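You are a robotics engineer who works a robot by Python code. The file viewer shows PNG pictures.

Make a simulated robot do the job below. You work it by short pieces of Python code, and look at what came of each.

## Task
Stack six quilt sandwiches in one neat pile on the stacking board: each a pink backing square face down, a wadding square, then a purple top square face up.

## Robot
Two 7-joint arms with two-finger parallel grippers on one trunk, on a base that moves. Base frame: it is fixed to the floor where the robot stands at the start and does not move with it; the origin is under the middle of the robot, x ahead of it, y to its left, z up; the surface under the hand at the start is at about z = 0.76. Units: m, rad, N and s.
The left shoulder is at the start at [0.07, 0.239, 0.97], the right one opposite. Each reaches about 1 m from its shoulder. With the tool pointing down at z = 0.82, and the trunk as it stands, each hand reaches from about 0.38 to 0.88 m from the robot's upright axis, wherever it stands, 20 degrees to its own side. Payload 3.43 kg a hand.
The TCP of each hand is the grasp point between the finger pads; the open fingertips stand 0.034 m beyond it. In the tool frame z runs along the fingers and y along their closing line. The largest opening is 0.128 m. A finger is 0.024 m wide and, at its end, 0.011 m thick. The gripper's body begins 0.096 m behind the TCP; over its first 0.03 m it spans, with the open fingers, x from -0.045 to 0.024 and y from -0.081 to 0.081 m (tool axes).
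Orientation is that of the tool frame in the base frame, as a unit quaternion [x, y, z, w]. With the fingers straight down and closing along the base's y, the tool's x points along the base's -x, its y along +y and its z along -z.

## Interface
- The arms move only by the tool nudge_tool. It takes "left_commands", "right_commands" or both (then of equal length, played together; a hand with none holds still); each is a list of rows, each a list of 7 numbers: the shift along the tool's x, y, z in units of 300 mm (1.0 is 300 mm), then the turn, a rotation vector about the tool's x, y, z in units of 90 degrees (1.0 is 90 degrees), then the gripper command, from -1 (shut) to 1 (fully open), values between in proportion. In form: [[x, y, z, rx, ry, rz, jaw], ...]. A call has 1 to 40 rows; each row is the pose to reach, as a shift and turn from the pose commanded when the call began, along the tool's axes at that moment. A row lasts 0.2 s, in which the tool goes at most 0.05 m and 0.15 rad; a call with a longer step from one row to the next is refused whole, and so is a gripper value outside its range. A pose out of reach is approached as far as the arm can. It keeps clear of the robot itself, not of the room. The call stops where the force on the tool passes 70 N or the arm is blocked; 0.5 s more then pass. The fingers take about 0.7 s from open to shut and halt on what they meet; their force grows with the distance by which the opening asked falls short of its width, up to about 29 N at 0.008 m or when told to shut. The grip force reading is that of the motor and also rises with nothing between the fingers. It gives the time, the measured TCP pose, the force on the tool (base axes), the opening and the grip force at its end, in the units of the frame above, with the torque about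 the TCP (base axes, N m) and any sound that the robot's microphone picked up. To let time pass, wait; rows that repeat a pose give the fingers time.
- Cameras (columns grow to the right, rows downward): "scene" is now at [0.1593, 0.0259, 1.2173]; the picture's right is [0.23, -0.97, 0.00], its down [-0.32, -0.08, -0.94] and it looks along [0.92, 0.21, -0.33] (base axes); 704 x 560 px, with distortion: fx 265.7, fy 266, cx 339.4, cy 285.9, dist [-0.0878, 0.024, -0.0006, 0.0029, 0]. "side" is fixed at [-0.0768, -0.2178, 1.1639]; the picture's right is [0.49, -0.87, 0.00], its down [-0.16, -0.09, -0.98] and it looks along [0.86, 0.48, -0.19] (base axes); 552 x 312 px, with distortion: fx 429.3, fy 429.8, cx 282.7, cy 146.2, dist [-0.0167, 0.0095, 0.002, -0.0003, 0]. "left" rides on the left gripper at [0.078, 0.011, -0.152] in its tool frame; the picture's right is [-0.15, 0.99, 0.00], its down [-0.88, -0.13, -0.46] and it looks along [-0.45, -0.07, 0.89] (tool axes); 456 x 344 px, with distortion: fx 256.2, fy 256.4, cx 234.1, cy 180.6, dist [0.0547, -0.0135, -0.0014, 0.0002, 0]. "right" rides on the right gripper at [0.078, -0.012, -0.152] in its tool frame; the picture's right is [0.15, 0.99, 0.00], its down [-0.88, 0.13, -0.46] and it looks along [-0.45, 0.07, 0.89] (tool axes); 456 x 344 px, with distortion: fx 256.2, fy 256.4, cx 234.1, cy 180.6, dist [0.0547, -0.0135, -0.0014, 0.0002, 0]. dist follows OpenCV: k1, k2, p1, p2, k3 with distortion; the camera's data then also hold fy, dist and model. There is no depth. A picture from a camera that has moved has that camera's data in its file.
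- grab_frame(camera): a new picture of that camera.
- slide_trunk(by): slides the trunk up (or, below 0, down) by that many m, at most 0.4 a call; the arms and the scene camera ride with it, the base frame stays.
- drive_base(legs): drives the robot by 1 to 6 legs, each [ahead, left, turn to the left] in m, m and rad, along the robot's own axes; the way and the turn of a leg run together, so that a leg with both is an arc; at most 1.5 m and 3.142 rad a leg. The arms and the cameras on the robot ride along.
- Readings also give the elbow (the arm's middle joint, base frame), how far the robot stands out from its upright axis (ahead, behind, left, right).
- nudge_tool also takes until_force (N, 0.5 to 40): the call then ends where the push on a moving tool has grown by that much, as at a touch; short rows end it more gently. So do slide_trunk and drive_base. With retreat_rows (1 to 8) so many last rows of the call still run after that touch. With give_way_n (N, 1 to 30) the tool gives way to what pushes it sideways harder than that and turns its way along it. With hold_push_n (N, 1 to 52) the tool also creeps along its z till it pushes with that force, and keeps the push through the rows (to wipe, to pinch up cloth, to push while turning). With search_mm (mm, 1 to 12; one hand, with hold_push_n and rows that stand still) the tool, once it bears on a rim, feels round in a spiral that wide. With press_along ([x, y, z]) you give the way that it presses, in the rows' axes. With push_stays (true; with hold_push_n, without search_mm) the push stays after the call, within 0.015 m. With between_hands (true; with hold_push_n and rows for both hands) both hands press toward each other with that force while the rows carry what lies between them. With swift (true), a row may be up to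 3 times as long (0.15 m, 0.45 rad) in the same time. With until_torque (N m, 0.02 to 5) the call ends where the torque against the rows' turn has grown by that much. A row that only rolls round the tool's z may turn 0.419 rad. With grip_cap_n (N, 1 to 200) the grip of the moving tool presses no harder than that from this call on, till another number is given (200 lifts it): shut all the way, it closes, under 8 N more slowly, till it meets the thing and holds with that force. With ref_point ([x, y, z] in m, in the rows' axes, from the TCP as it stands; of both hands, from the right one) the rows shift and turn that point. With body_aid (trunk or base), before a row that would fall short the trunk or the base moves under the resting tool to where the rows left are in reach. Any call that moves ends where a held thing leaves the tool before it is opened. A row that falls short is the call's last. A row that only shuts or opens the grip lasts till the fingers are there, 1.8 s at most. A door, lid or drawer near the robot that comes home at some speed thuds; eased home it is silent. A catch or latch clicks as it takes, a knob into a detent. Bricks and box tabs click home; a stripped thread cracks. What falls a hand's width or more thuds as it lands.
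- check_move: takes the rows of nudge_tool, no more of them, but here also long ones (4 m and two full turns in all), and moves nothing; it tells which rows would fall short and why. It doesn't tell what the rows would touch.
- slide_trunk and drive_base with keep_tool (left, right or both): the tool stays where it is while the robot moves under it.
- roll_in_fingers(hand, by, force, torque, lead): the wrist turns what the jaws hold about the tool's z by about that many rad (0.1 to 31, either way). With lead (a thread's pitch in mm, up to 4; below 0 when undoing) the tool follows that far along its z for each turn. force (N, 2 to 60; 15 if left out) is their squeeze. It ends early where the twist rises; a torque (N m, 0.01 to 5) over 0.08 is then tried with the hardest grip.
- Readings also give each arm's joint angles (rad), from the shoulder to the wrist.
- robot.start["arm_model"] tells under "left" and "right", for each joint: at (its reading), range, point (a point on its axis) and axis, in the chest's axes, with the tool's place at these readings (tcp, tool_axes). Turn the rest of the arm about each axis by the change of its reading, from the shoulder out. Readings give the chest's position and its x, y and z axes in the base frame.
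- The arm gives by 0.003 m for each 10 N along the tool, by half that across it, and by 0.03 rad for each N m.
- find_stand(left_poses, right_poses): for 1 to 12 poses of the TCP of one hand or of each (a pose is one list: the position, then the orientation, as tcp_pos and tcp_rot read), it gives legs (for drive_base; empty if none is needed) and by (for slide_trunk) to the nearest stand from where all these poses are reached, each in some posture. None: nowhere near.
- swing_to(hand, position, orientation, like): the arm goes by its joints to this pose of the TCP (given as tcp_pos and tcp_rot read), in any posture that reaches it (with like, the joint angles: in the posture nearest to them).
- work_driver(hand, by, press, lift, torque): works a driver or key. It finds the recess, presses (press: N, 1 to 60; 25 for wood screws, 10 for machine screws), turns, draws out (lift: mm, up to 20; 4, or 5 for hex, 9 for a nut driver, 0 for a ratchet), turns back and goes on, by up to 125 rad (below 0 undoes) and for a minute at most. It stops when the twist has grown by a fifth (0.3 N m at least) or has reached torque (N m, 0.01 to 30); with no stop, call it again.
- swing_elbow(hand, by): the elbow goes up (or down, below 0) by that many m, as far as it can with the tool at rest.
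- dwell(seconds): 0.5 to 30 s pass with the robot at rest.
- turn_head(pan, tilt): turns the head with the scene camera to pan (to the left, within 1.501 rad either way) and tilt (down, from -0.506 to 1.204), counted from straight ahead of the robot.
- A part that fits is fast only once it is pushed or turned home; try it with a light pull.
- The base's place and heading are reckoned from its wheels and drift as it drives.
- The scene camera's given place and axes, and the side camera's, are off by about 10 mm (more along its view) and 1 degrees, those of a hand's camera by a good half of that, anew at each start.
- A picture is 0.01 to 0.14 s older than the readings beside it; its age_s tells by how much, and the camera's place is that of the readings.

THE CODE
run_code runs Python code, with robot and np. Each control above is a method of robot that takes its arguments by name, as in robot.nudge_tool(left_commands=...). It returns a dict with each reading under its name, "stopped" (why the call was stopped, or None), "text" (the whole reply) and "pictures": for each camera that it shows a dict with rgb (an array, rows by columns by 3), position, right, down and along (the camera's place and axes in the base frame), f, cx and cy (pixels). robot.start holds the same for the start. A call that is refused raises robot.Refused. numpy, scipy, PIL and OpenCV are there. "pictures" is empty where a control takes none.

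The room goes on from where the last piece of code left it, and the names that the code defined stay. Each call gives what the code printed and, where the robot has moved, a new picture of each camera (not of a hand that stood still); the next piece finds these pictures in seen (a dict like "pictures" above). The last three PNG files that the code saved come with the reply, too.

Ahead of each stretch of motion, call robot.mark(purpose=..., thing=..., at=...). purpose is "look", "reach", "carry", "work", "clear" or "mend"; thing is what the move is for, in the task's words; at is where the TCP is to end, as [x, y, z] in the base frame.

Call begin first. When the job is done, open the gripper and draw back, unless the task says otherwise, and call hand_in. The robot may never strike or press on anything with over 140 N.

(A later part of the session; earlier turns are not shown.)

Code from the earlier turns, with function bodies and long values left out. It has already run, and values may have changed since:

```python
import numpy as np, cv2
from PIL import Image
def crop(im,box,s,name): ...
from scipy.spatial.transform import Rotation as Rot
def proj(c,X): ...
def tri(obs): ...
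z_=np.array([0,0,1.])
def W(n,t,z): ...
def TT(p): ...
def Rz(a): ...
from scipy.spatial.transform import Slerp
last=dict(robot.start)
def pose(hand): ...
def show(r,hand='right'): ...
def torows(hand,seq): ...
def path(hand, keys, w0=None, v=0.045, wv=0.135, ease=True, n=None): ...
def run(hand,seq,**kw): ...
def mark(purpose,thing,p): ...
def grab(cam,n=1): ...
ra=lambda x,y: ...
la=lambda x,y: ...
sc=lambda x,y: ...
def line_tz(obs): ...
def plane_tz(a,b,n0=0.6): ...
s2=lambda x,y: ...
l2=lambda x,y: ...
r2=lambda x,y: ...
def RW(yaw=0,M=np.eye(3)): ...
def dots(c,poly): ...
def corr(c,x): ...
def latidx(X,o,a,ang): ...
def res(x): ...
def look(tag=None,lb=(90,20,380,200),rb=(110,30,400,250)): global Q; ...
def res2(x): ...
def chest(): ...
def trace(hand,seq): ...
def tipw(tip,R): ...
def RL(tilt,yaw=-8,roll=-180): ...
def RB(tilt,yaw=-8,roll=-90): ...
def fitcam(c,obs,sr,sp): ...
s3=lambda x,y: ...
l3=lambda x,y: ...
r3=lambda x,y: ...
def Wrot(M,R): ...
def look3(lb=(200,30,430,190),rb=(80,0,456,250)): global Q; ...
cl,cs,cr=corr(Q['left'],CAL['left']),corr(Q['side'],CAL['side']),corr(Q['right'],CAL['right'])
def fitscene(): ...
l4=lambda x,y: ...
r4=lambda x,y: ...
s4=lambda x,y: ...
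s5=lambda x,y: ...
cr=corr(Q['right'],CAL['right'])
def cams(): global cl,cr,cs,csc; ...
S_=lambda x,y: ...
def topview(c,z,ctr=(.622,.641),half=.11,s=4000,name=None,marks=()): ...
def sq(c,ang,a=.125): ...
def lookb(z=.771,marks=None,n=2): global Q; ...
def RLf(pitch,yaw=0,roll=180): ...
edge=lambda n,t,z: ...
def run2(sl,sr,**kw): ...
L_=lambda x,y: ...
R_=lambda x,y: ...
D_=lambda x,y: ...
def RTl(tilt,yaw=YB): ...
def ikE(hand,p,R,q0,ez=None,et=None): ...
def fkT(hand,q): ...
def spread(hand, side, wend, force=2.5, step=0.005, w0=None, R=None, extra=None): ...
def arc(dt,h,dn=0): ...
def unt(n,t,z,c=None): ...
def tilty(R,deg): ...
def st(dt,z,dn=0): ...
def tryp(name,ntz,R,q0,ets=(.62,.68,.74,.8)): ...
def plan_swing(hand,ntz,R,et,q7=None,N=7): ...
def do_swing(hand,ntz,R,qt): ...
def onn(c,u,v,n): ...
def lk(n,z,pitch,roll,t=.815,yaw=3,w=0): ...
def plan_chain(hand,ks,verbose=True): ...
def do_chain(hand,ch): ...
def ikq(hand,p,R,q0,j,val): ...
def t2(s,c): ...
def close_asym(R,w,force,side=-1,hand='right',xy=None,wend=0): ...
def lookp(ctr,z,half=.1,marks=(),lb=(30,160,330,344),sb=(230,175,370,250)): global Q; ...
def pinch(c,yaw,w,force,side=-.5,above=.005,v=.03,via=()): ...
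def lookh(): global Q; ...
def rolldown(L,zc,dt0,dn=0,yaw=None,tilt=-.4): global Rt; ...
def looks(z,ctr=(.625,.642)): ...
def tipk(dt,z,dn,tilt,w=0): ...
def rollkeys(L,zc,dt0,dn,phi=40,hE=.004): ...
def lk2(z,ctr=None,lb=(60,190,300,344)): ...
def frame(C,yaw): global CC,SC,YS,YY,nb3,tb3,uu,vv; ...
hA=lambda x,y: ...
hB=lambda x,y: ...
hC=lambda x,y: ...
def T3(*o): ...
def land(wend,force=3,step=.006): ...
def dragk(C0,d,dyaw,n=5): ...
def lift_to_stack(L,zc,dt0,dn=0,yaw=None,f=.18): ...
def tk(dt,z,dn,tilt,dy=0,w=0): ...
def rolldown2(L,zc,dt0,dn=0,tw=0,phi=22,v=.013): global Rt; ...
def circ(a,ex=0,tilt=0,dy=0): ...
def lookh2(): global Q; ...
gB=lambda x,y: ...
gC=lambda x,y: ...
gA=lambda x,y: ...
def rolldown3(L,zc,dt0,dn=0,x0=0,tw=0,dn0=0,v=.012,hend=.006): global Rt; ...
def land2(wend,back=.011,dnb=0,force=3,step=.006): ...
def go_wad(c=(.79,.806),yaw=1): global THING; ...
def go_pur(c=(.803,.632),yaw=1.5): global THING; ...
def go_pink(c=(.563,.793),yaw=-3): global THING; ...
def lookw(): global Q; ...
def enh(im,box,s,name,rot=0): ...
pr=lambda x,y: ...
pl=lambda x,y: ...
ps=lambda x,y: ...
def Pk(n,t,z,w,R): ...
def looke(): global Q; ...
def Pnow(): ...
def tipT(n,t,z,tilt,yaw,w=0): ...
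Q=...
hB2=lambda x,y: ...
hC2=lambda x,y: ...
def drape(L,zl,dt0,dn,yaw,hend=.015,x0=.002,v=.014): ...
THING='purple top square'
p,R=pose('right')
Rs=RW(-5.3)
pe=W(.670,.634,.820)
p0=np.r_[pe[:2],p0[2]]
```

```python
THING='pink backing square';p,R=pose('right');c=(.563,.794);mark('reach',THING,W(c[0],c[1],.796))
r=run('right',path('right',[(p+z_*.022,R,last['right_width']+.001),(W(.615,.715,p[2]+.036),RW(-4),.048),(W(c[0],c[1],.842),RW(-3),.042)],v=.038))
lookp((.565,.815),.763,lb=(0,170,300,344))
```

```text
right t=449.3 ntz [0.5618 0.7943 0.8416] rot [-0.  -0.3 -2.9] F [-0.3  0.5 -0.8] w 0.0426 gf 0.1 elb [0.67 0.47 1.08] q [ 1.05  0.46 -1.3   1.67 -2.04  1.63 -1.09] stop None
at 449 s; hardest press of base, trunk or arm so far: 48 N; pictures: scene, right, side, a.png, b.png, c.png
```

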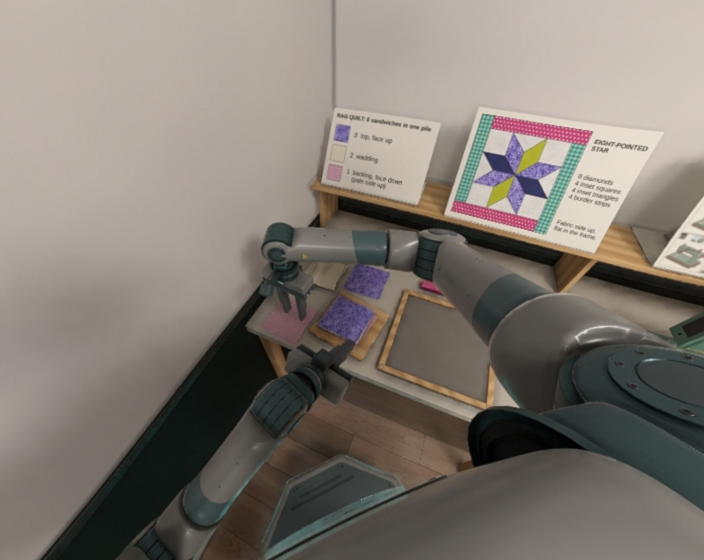

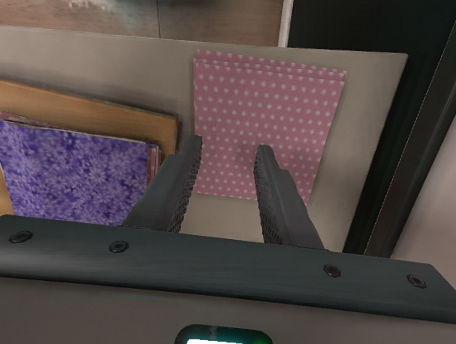

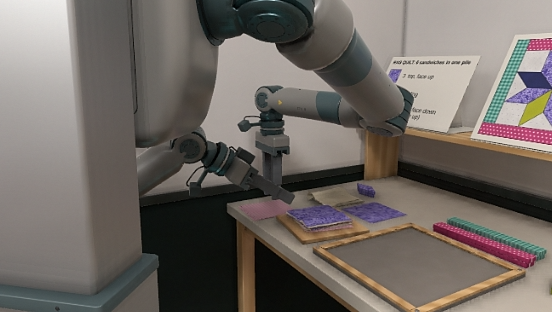

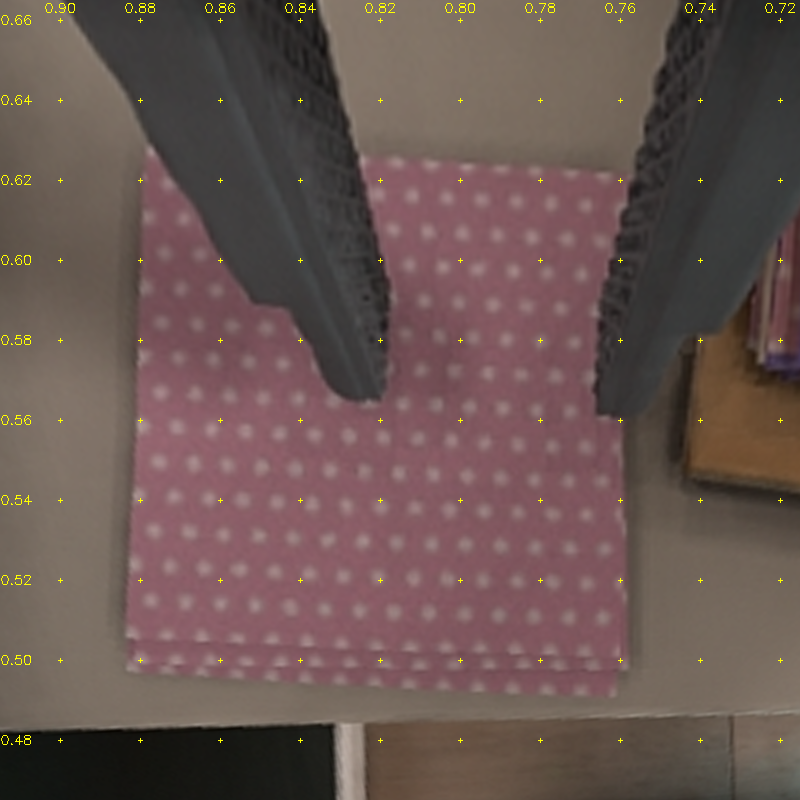

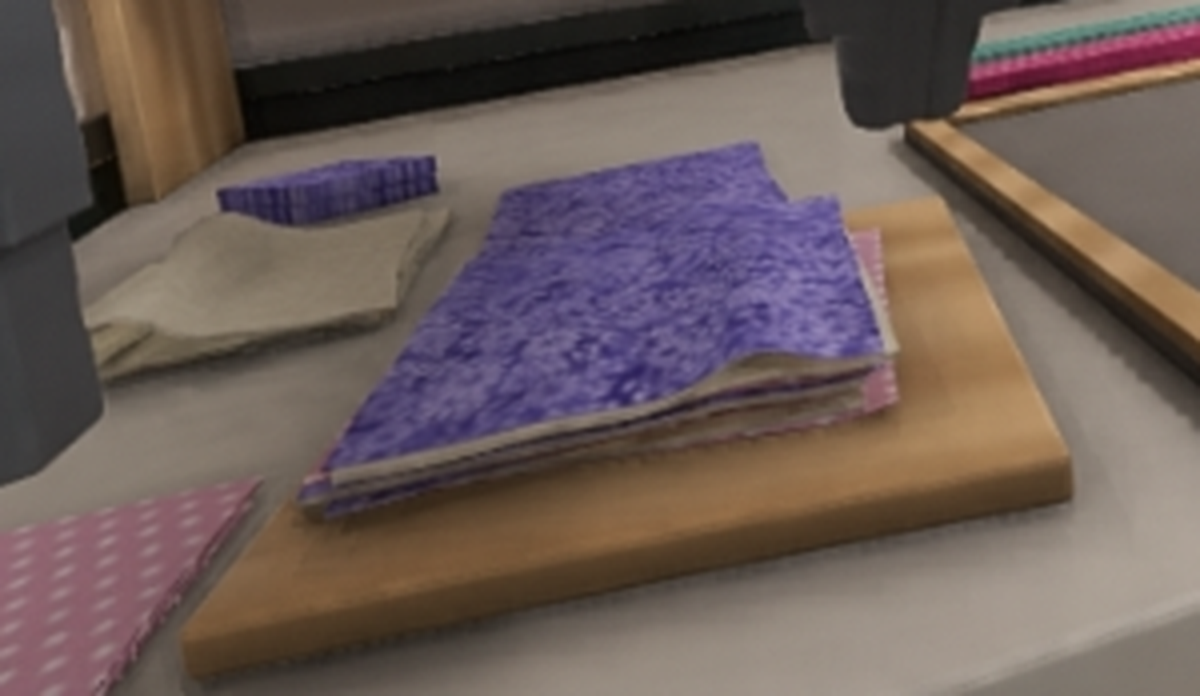

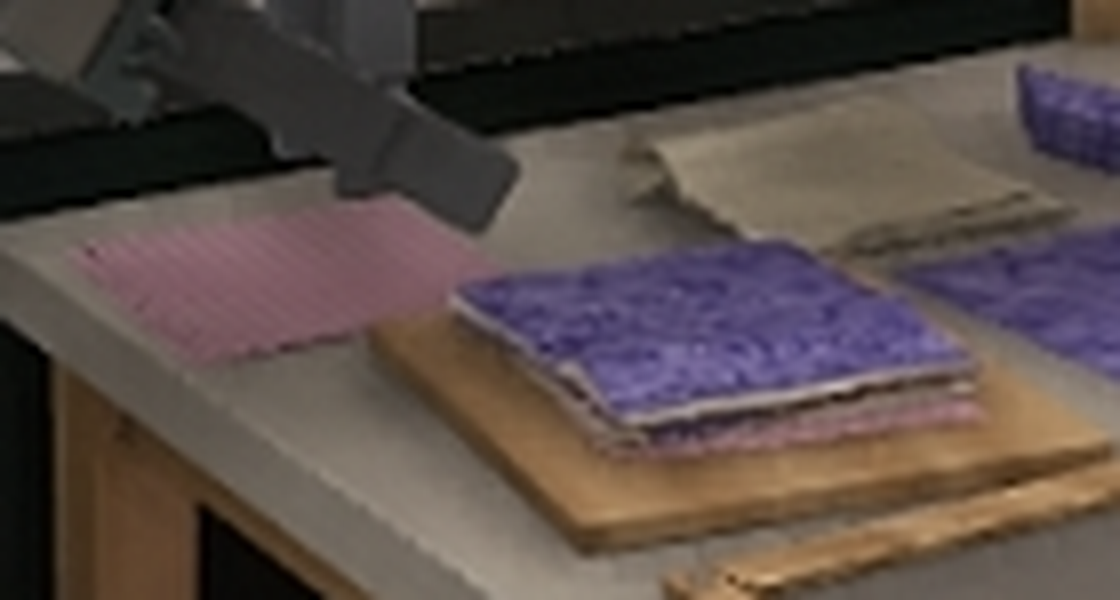

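```python
pB=lambda x,y:(cl,455-(0+x/4-.5),343-(170+y/4-.5))
pC=lambda x,y:(cs,230+x/8-.5,175+y/8-.5)
cc=[T3(pB(330,468),pC(455,295)),T3(pB(882,350),pC(625,413)),T3(pB(835,197),pC(975,362)),T3(pB(465,258),pC(775,240))]
print(np.mean(cc,0))
r=pinch((.563,.7935,.7965),-2.3,.042,2.6)
lookw()
crop(Q['right']['rgb'],(130,10,400,230),4,'a.png')
topview(cr,.763,ctr=(.565,.815),half=.1,name='b.png');
```

```text
[0.5667 0.7183 0.7865] [0.0007, 0.0007]
[0.5573 0.5977 0.7872] [0.0002, 0.0002]
[0.6803 0.5883 0.7842] [0.0023, 0.0023]
[0.6898 0.7126 0.787 ] [0.0028, 0.0028]
[0.6235 0.6542 0.7862]
right t=450.6 ntz [0.5627 0.7923 0.802 ] rot [ 0.2 -0.2 -2.4] F [-0.2 -1.6  0.6] w 0.0426 gf 0.0 elb [0.66 0.47 1.06] q [ 1.01  0.46 -1.33  1.61 -2.08  1.56 -1.12] stop None
right t=451.7 ntz [0.5627 0.7947 0.7971] rot [-0.1  0.2 -2.3] F [-0.3  0.1  1.9] w 0.0395 gf 0.7 elb [0.67 0.47 1.06] q [ 1.    0.45 -1.33  1.6  -2.07  1.55 -1.14] stop stopped in row 1 (right hand): the force on the tool changed by as much as was asked; the commanded pose now lies on the row's line, as far along as the tool got
right t=453.9 ntz [0.5644 0.8024 0.7971] rot [-0.   0.1 -2.3] F [-1.1 -0.6  2.7] w 0.0024 gf 29.2 elb [0.66 0.48 1.06] q [ 1.01  0.44 -1.34  1.57 -2.07  1.55 -1.15] stop None
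at 454 s; hardest press of base, trunk or arm so far: 48 N; pictures: scene, right, side, c.png, a.png, b.png
```

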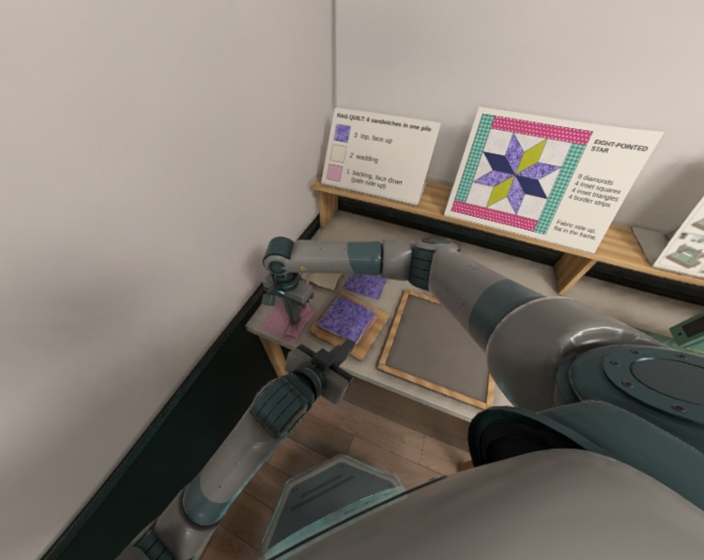

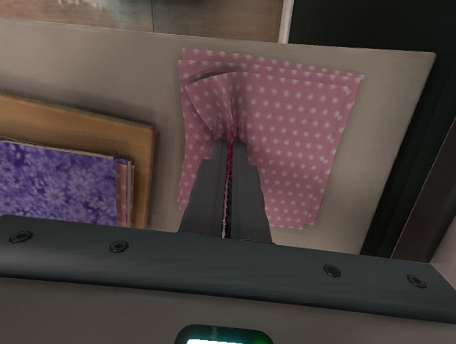

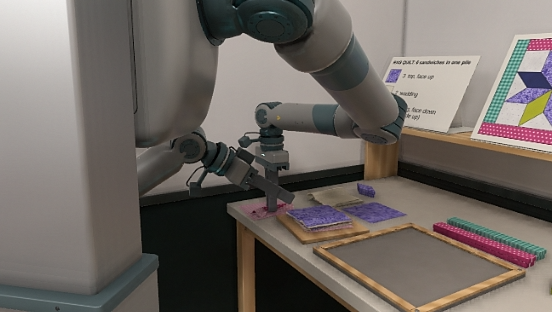

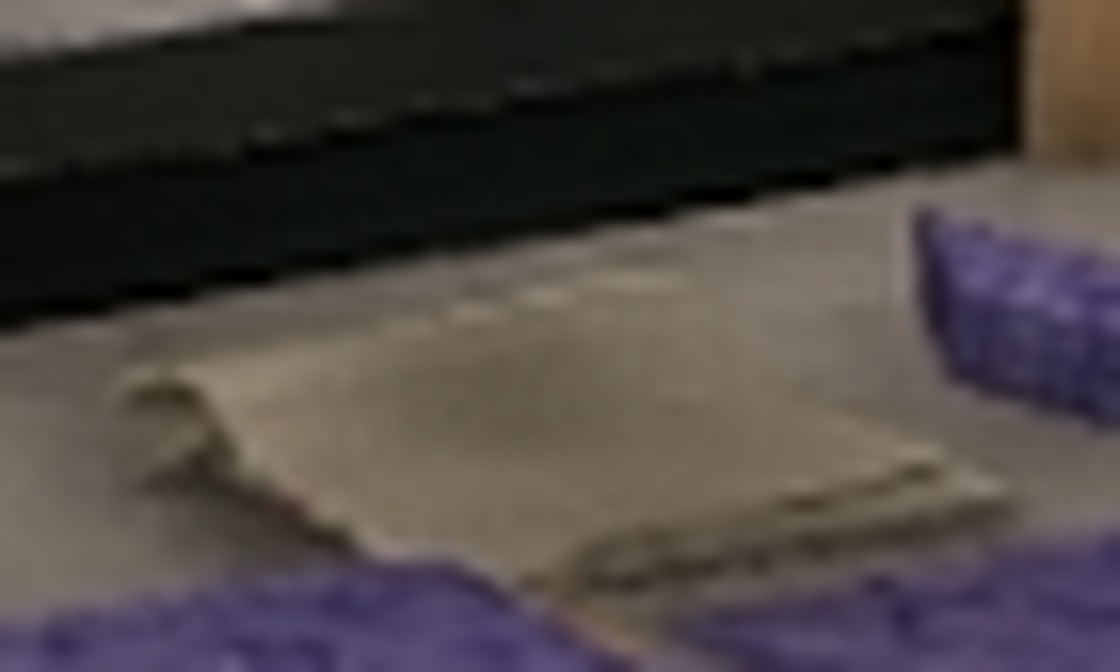

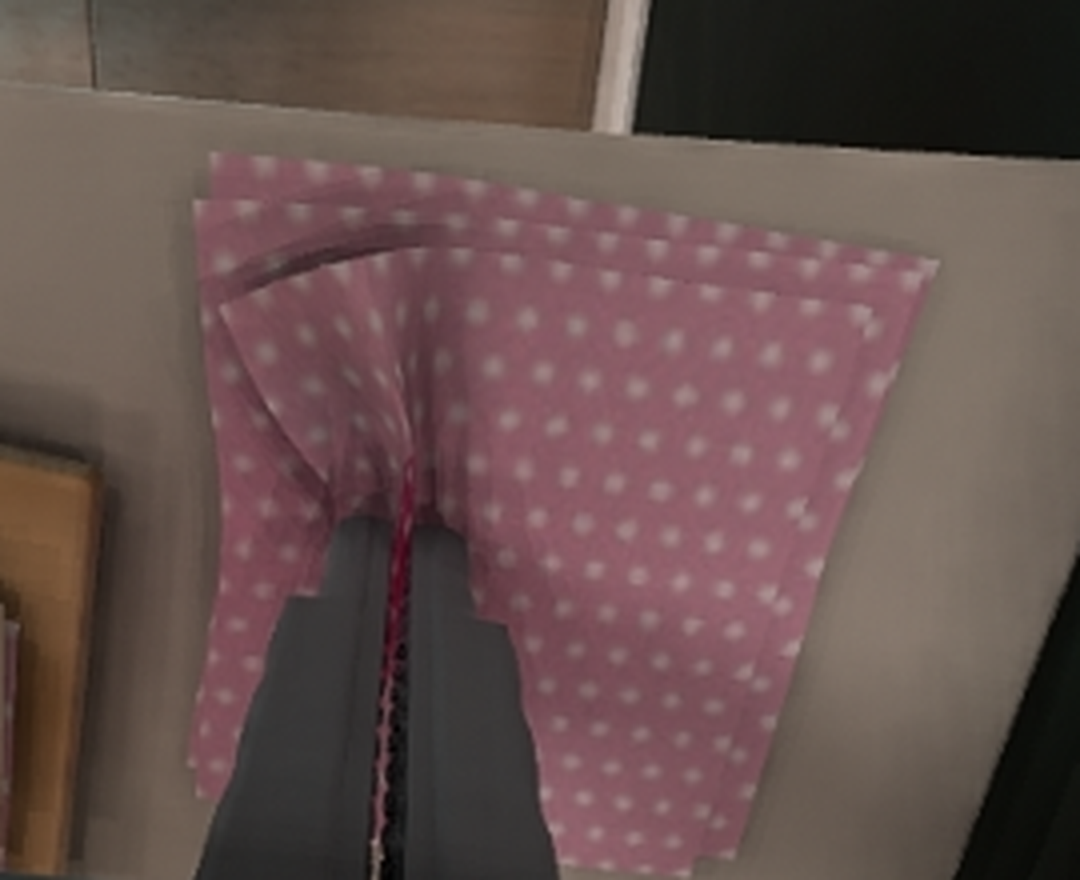

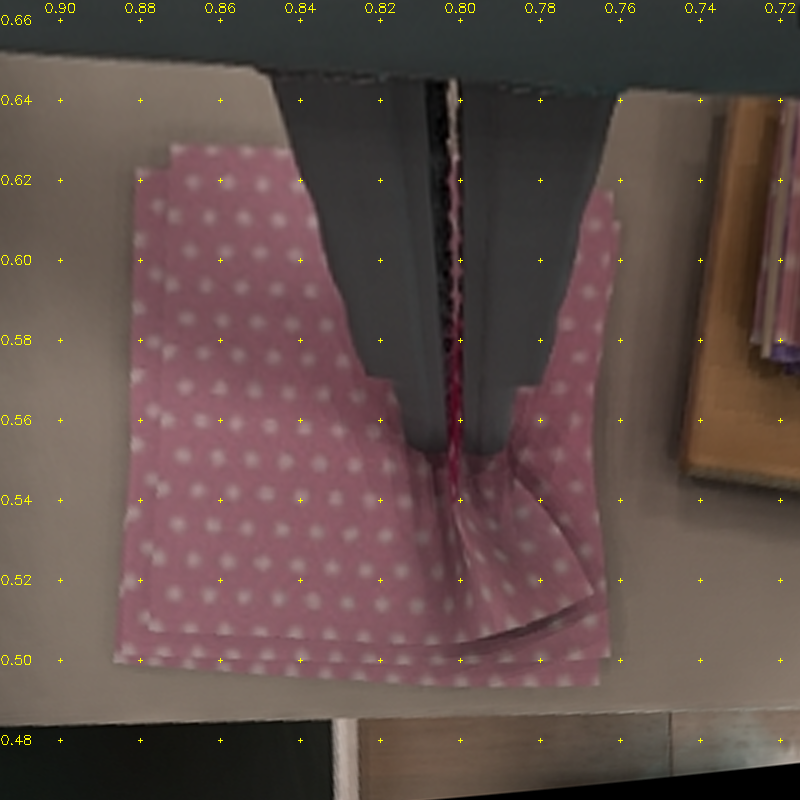

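```python
frame((.624,.655),-4.7);zc=.8215;L=.072;dt0=.0615-.009;dn=0
def lift1(h=.03):
    global P0
    P0=pose('right');p0,Rq=P0;y=Rq[:,1]
    mark('carry',THING,st(dt0-L,zc,dn))
    return run('right',path('right',[(p0+y*.002+z_*h*.4,Rq,0),(p0+y*.005+z_*h,Rq,0)],w0=0,v=.02))
def lift2(L,zc,dt0,dn=0,yaw=None,f=.18):
    p0,Rq=P0;T=TT(p0);R=RW(YY if yaw is None else yaw);top=max(zc+L+.019,T[2]+L+.012)
    y=Rq[:,1];ks=[(p0+y*.018+z_*(L*.92),Rq,0)]
    e=st(dt0,zc+L+.013,dn);a=p0+y*.018
    S=Slerp([0,1],Rot.from_matrix([Rq,R]))
    m1=a+(e-a)*f;m1[2]=top-.003;m2=a+(e-a)*.6;m2[2]=top
    mark('carry',THING,st(dt0-L,zc,dn))
    return run('right',path('right',ks+[(m1,S(f).as_matrix(),0),(m2,S(.65).as_matrix(),0),(e,R,0)],w0=0,v=.028))
r=lift1()
Q={k:grab(k,3) for k in ['right','left','side']};cams()
crop(Q['right']['rgb'],(130,10,400,230),4,'a.png');crop(Q['side']['rgb'],(235,180,305,225),16,'c.png')
```

```text
right t=454.9 ntz [0.5635 0.806  0.8261] rot [-0.   0.1 -2.3] F [0.2 0.  0.9] w 0.0024 gf 29.4 elb [0.66 0.48 1.07] q [ 1.05  0.44 -1.32  1.6  -2.04  1.59 -1.13] stop None
at 455 s; hardest press of base, trunk or arm so far: 48 N; pictures: scene, right, side, a.png, c.png
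```

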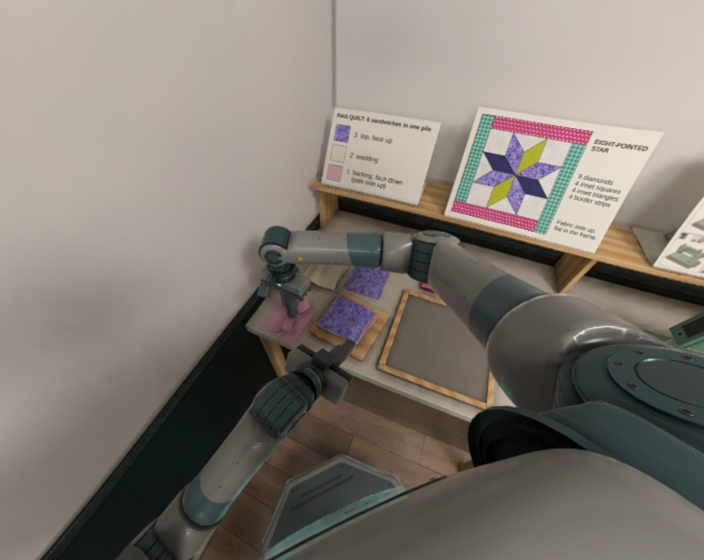

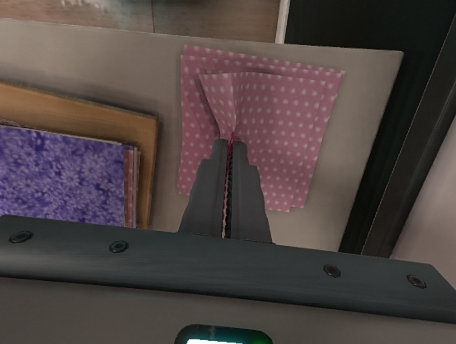

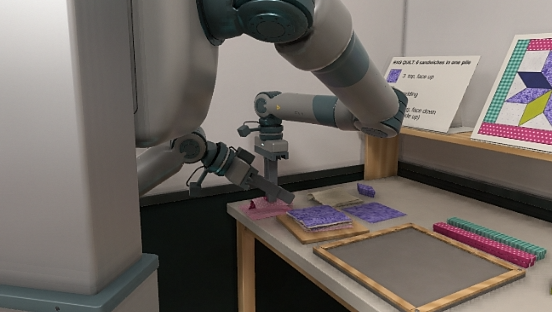

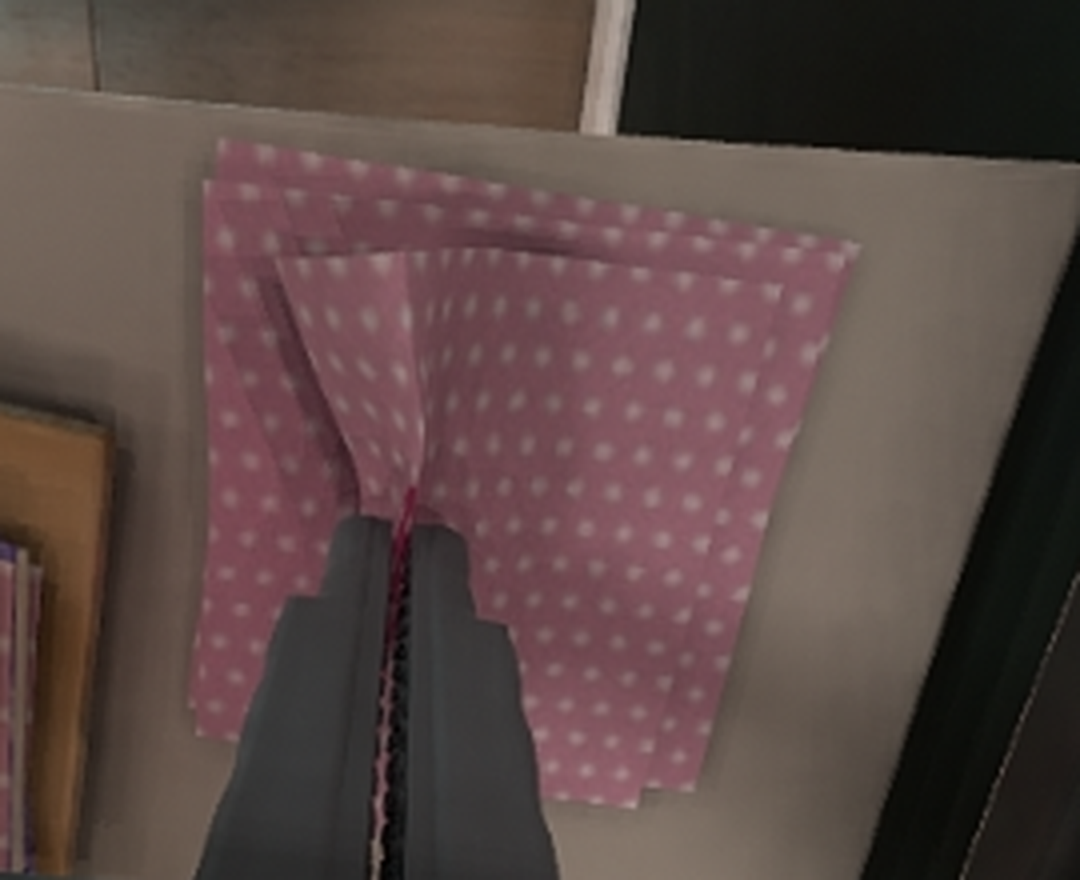

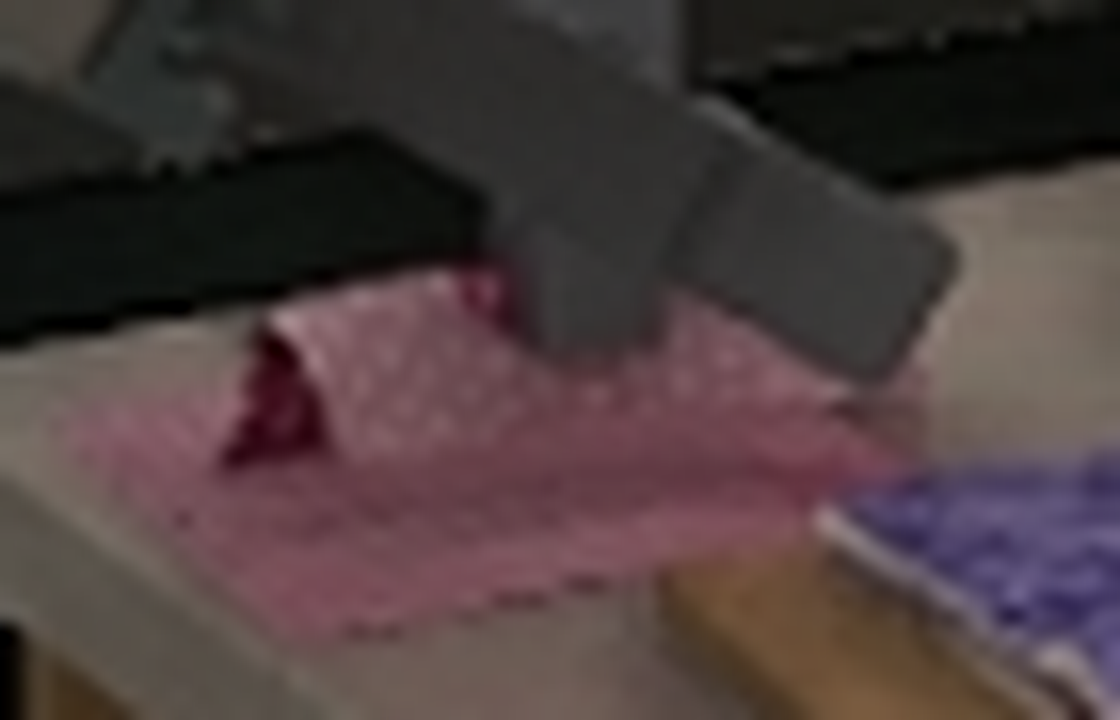

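```python
r=lift2(L,zc,dt0+.001,dn,YY);lookh()
print('target FL,NL', [TT(st(.0615,0,s*.0615))[:2].round(4) for s in (1,-1)], 'hang line',[TT(st(dt0,0,s*.0615))[:2].round(4) for s in (1,-1)])
```

```text
right t=457.2 ntz [0.6289 0.7092 0.9063] rot [ 0.5  0.  -4.6] F [-0.1  0.5 -0.1] w 0.0024 gf 28.9 elb [0.72 0.38 1.12] q [ 1.1   0.72 -1.24  1.87 -1.91  1.67 -1.11] stop None
target FL,NL [array([0.6903, 0.7113]), array([0.5677, 0.7213])] hang line [array([0.6896, 0.7023]), array([0.567 , 0.7124])]
at 458 s; hardest press of base, trunk or arm so far: 48 N; pictures: scene, right, side, a.png, b.png, c.png
```

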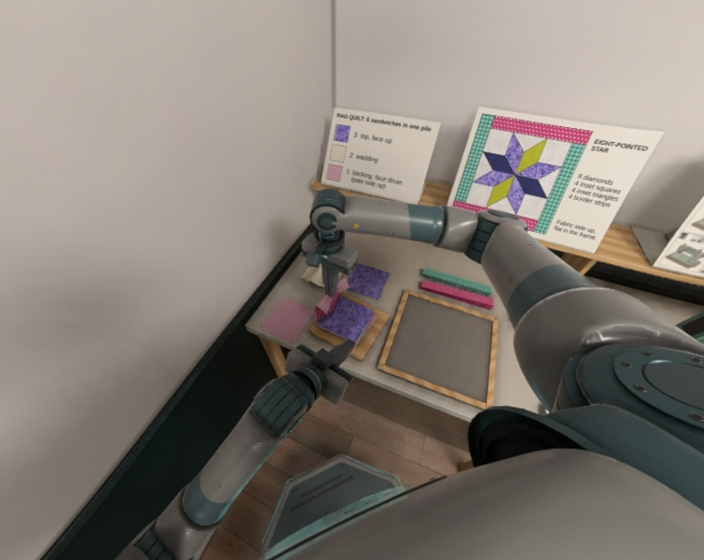

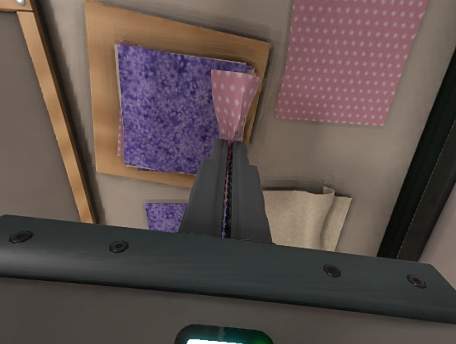

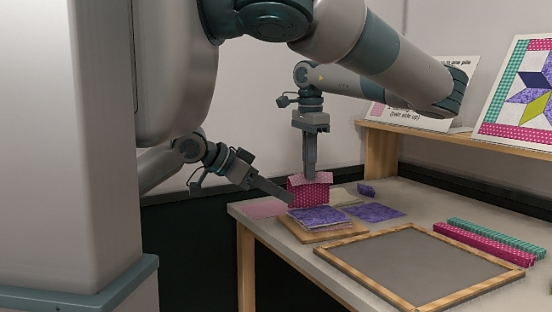

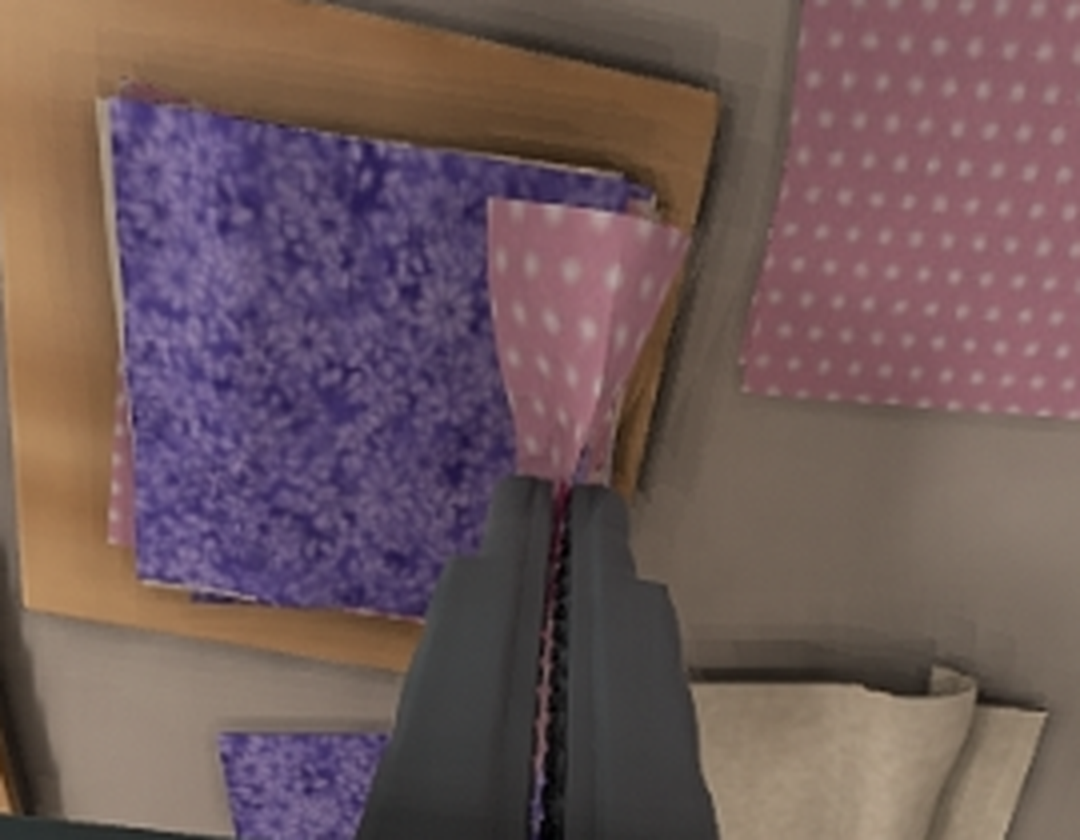

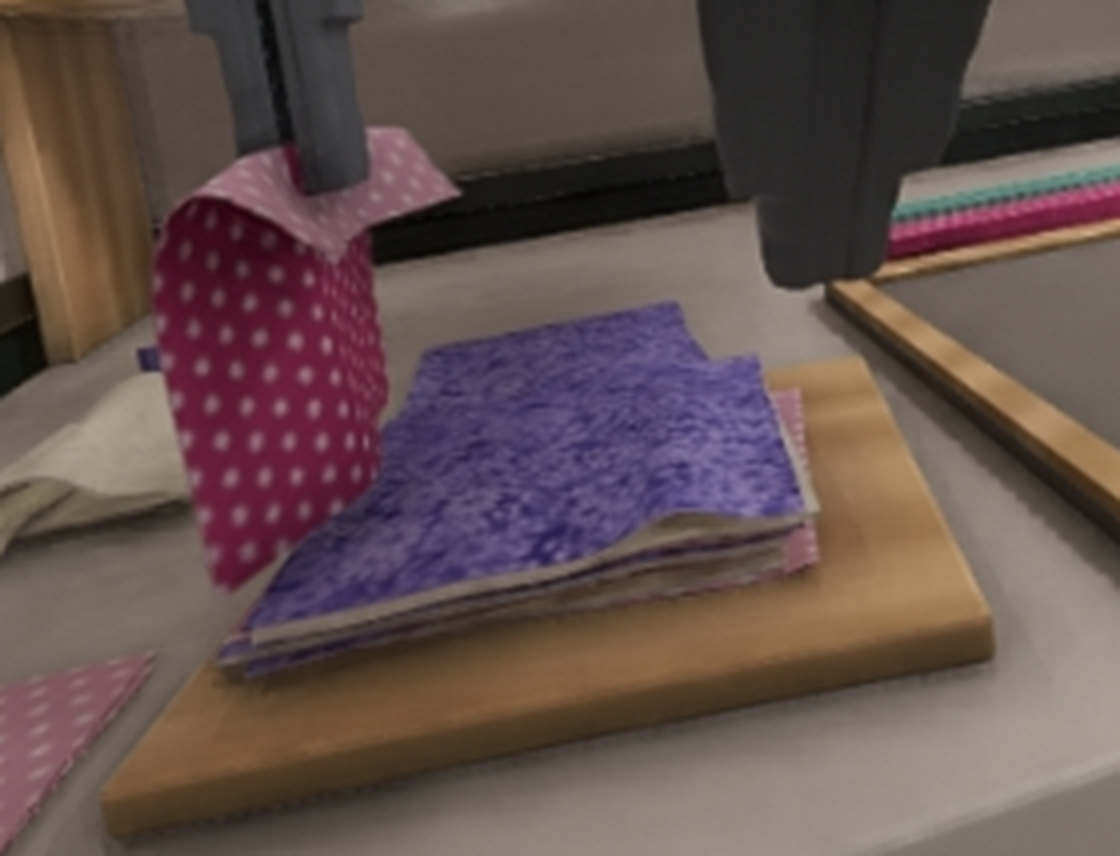

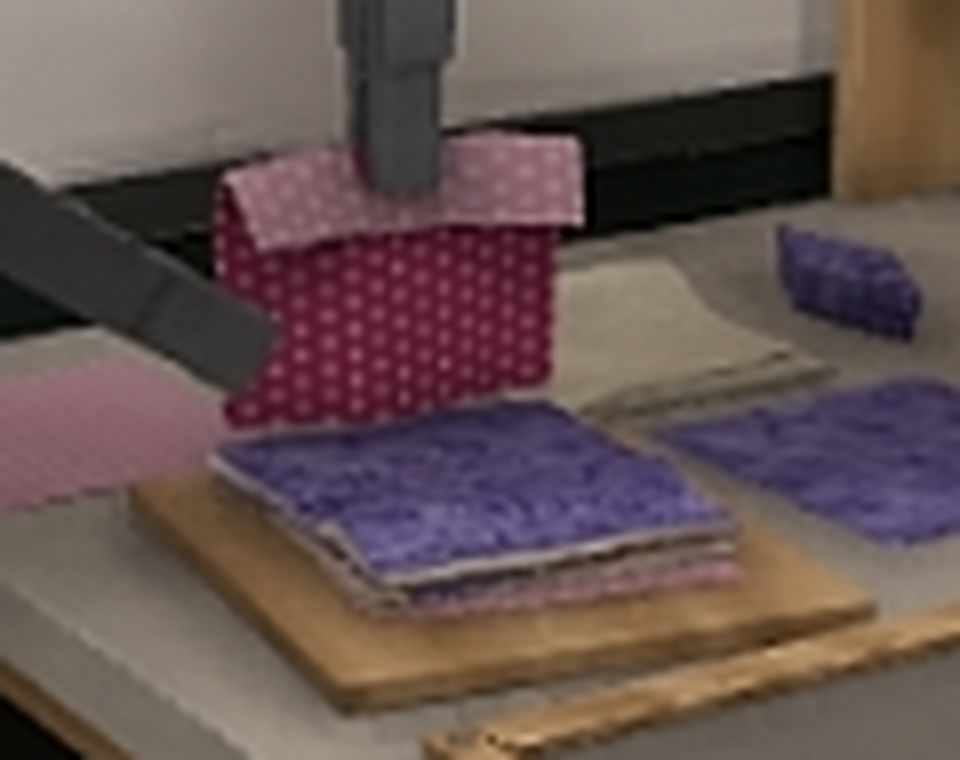

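```python
a=T3(hB(225,594),hC(228,428));b=T3(hB(378,470),hC(552,383));b2=T3(hB(372,490),hC(552,383))
def rel(x): return ((x-CC)@uu).round(4),((x-CC)@vv).round(4),x[2].round(4)
print(rel(a),rel(b),rel(b2),'hand',rel(TT(pose('right')[0])))
print('flap');print(rel(T3(hA(488,198),hB(335,262),hC(262,252))));print(rel(T3(hB(462,192),hC(585,226))))
```

```text
[0.5756 0.7253 0.7917] [0.0003, 0.0003]
[0.7022 0.7223 0.7769] [0.0079, 0.0079]
[0.704  0.7259 0.7727] [0.0106, 0.0106]
(np.float64(-0.054), np.float64(0.066), np.float64(0.7917)) (np.float64(0.0724), np.float64(0.0735), np.float64(0.7769)) (np.float64(0.074), np.float64(0.0772), np.float64(0.7727)) hand (np.float64(0.0005), np.float64(0.0545), np.float64(0.9063))
flap
[0.5698 0.692  0.8611] [0.0028, 0.0021, 0.0009]
(np.float64(-0.0571), np.float64(0.0325), np.float64(0.8611))
[0.6841 0.6758 0.8583] [0.0025, 0.0025]
(np.float64(0.0582), np.float64(0.0256), np.float64(0.8583))
at 458 s; hardest press of base, trunk or arm so far: 48 N; pictures: none, as the robot has not moved
```

```python
for n_ in (.68,.685,.69,.695,.70):
    X=onn(cs,*hC(552,383)[1:],n_);u,v=proj(cl,W(*X))[0];print(X.round(4),rel(X),((455-u+.5-20)*4).round(),((343-v+.5-130)*4).round())
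X=TT(tri([hB(465,258+0),hC(535,402)])[0])
Image.fromarray(Q['left']['rgb']).rotate(180).crop((50,190,140,300)).resize((900,1100),Image.BICUBIC).save('b.png')
```

```text
[0.68   0.6885 0.7987] (np.float64(0.0531), np.float64(0.0379), np.float64(0.7987)) 455.0 384.0
[0.685  0.6957 0.7957] (np.float64(0.0575), np.float64(0.0456), np.float64(0.7957)) 435.0 393.0
[0.69   0.703  0.7928] (np.float64(0.0618), np.float64(0.0532), np.float64(0.7928)) 416.0 402.0
[0.695  0.7102 0.7898] (np.float64(0.0662), np.float64(0.0609), np.float64(0.7898)) 398.0 410.0
[0.7    0.7175 0.7869] (np.float64(0.0706), np.float64(0.0685), np.float64(0.7869)) 379.0 419.0
at 458 s; hardest press of base, trunk or arm so far: 48 N; pictures: b.png
```

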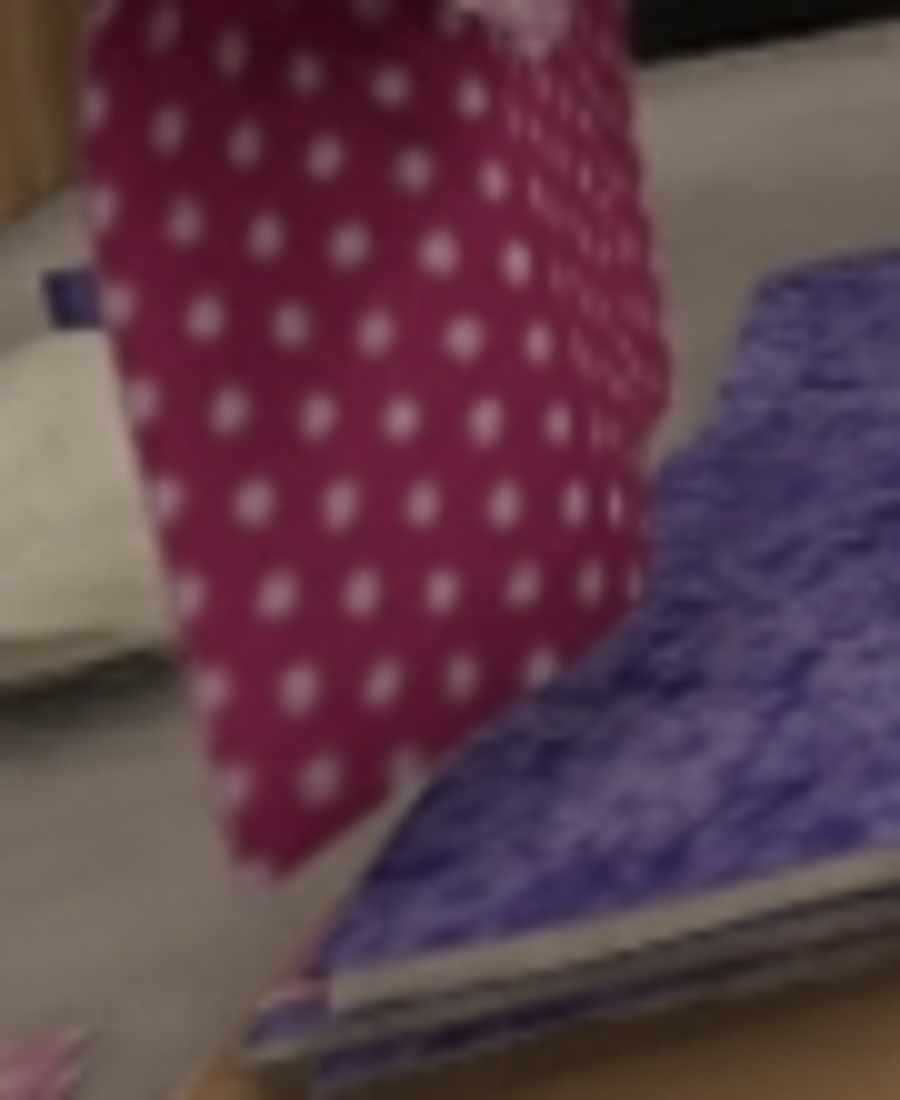

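```python
L=.074
r=rolldown3(L,zc,dt0,-.001,x0=.004,tw=0,dn0=-.004);lk2(.788)
```

```text
right t=460.7 ntz [0.6203 0.6329 0.8273] rot [-0.1 -0.1 -4.5] F [-0.1  0.5  0.5] w 0.0024 gf 29.4 elb [0.72 0.31 1.09] q [ 0.94  0.86 -1.29  1.98 -2.03  1.54 -1.1 ] stop None
at 461 s; hardest press of base, trunk or arm so far: 48 N; pictures: scene, right, side, a.png, b.png, c.png
```

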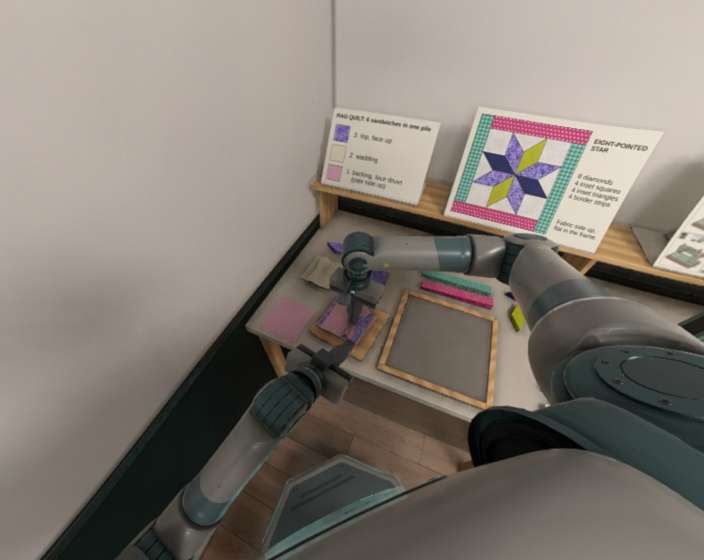

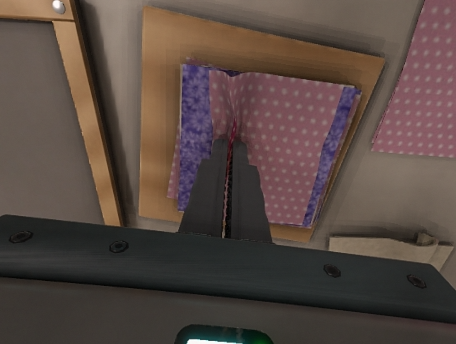

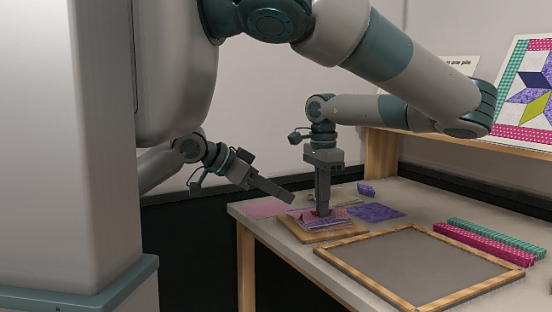

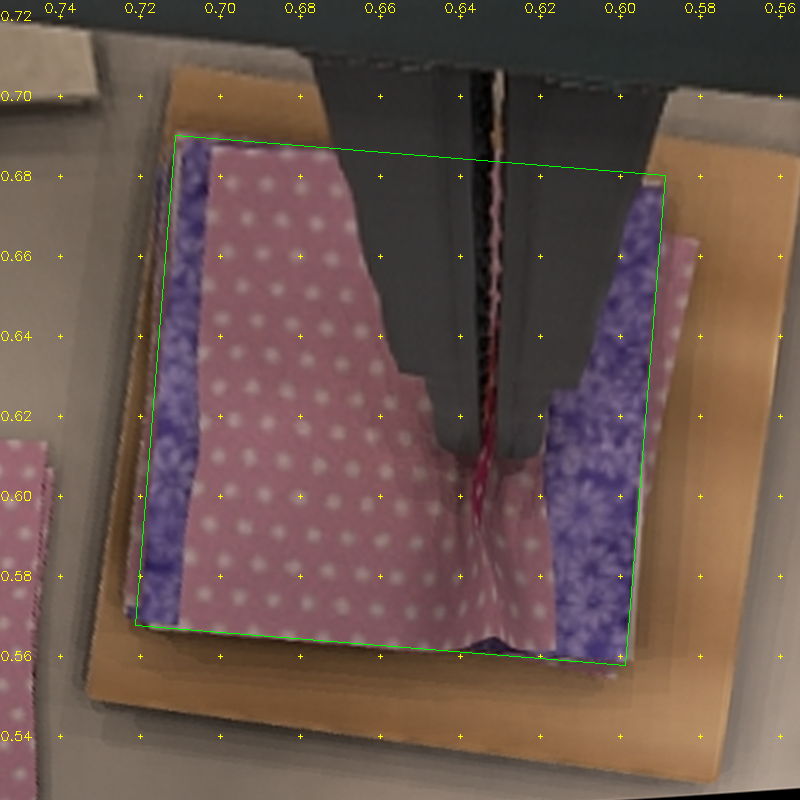

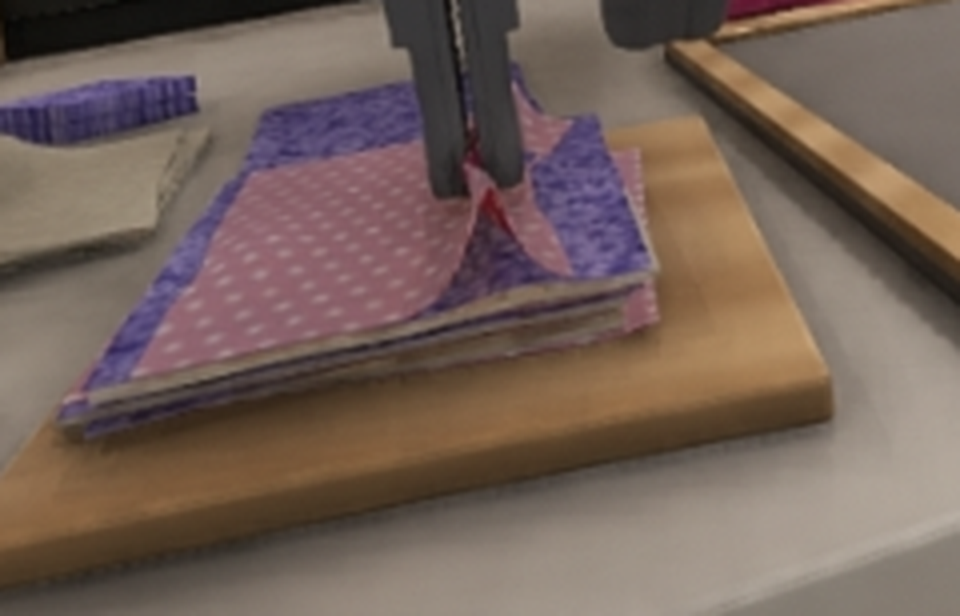

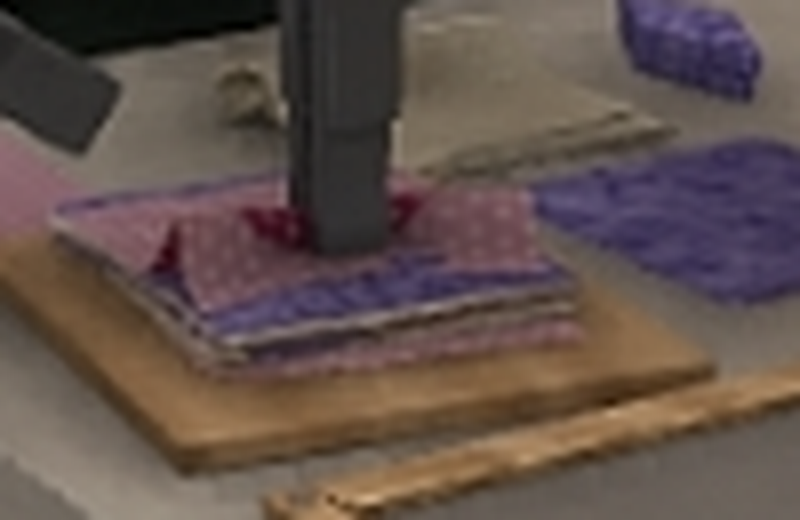

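```python
r=land2(.041,back=.002);lk2(.788)
```

```text
right t=462.1 ntz [0.6223 0.6328 0.8217] rot [-0.5  0.1 -4.8] F [-0.2  0.3  1.5] w 0.0019 gf 29.4 elb [0.71 0.31 1.09] q [ 0.93  0.85 -1.3   1.97 -2.03  1.53 -1.11] stop stopped in row 1 (right hand): the force on the tool changed by as much as was asked; the commanded pose now lies on the row's line, as far along as the tool got
contact 0.8217 expected 0.8215
right t=464.6 ntz [0.6196 0.6146 0.8193] rot [-0.1 -0.  -5.1] F [0.  0.4 3.4] w 0.041 gf 0.0 elb [0.72 0.29 1.09] q [ 0.91  0.89 -1.3   2.01 -2.05  1.52 -1.1 ] stop None
at 465 s; hardest press of base, trunk or arm so far: 48 N; pictures: scene, right, side, a.png, b.png, c.png
```

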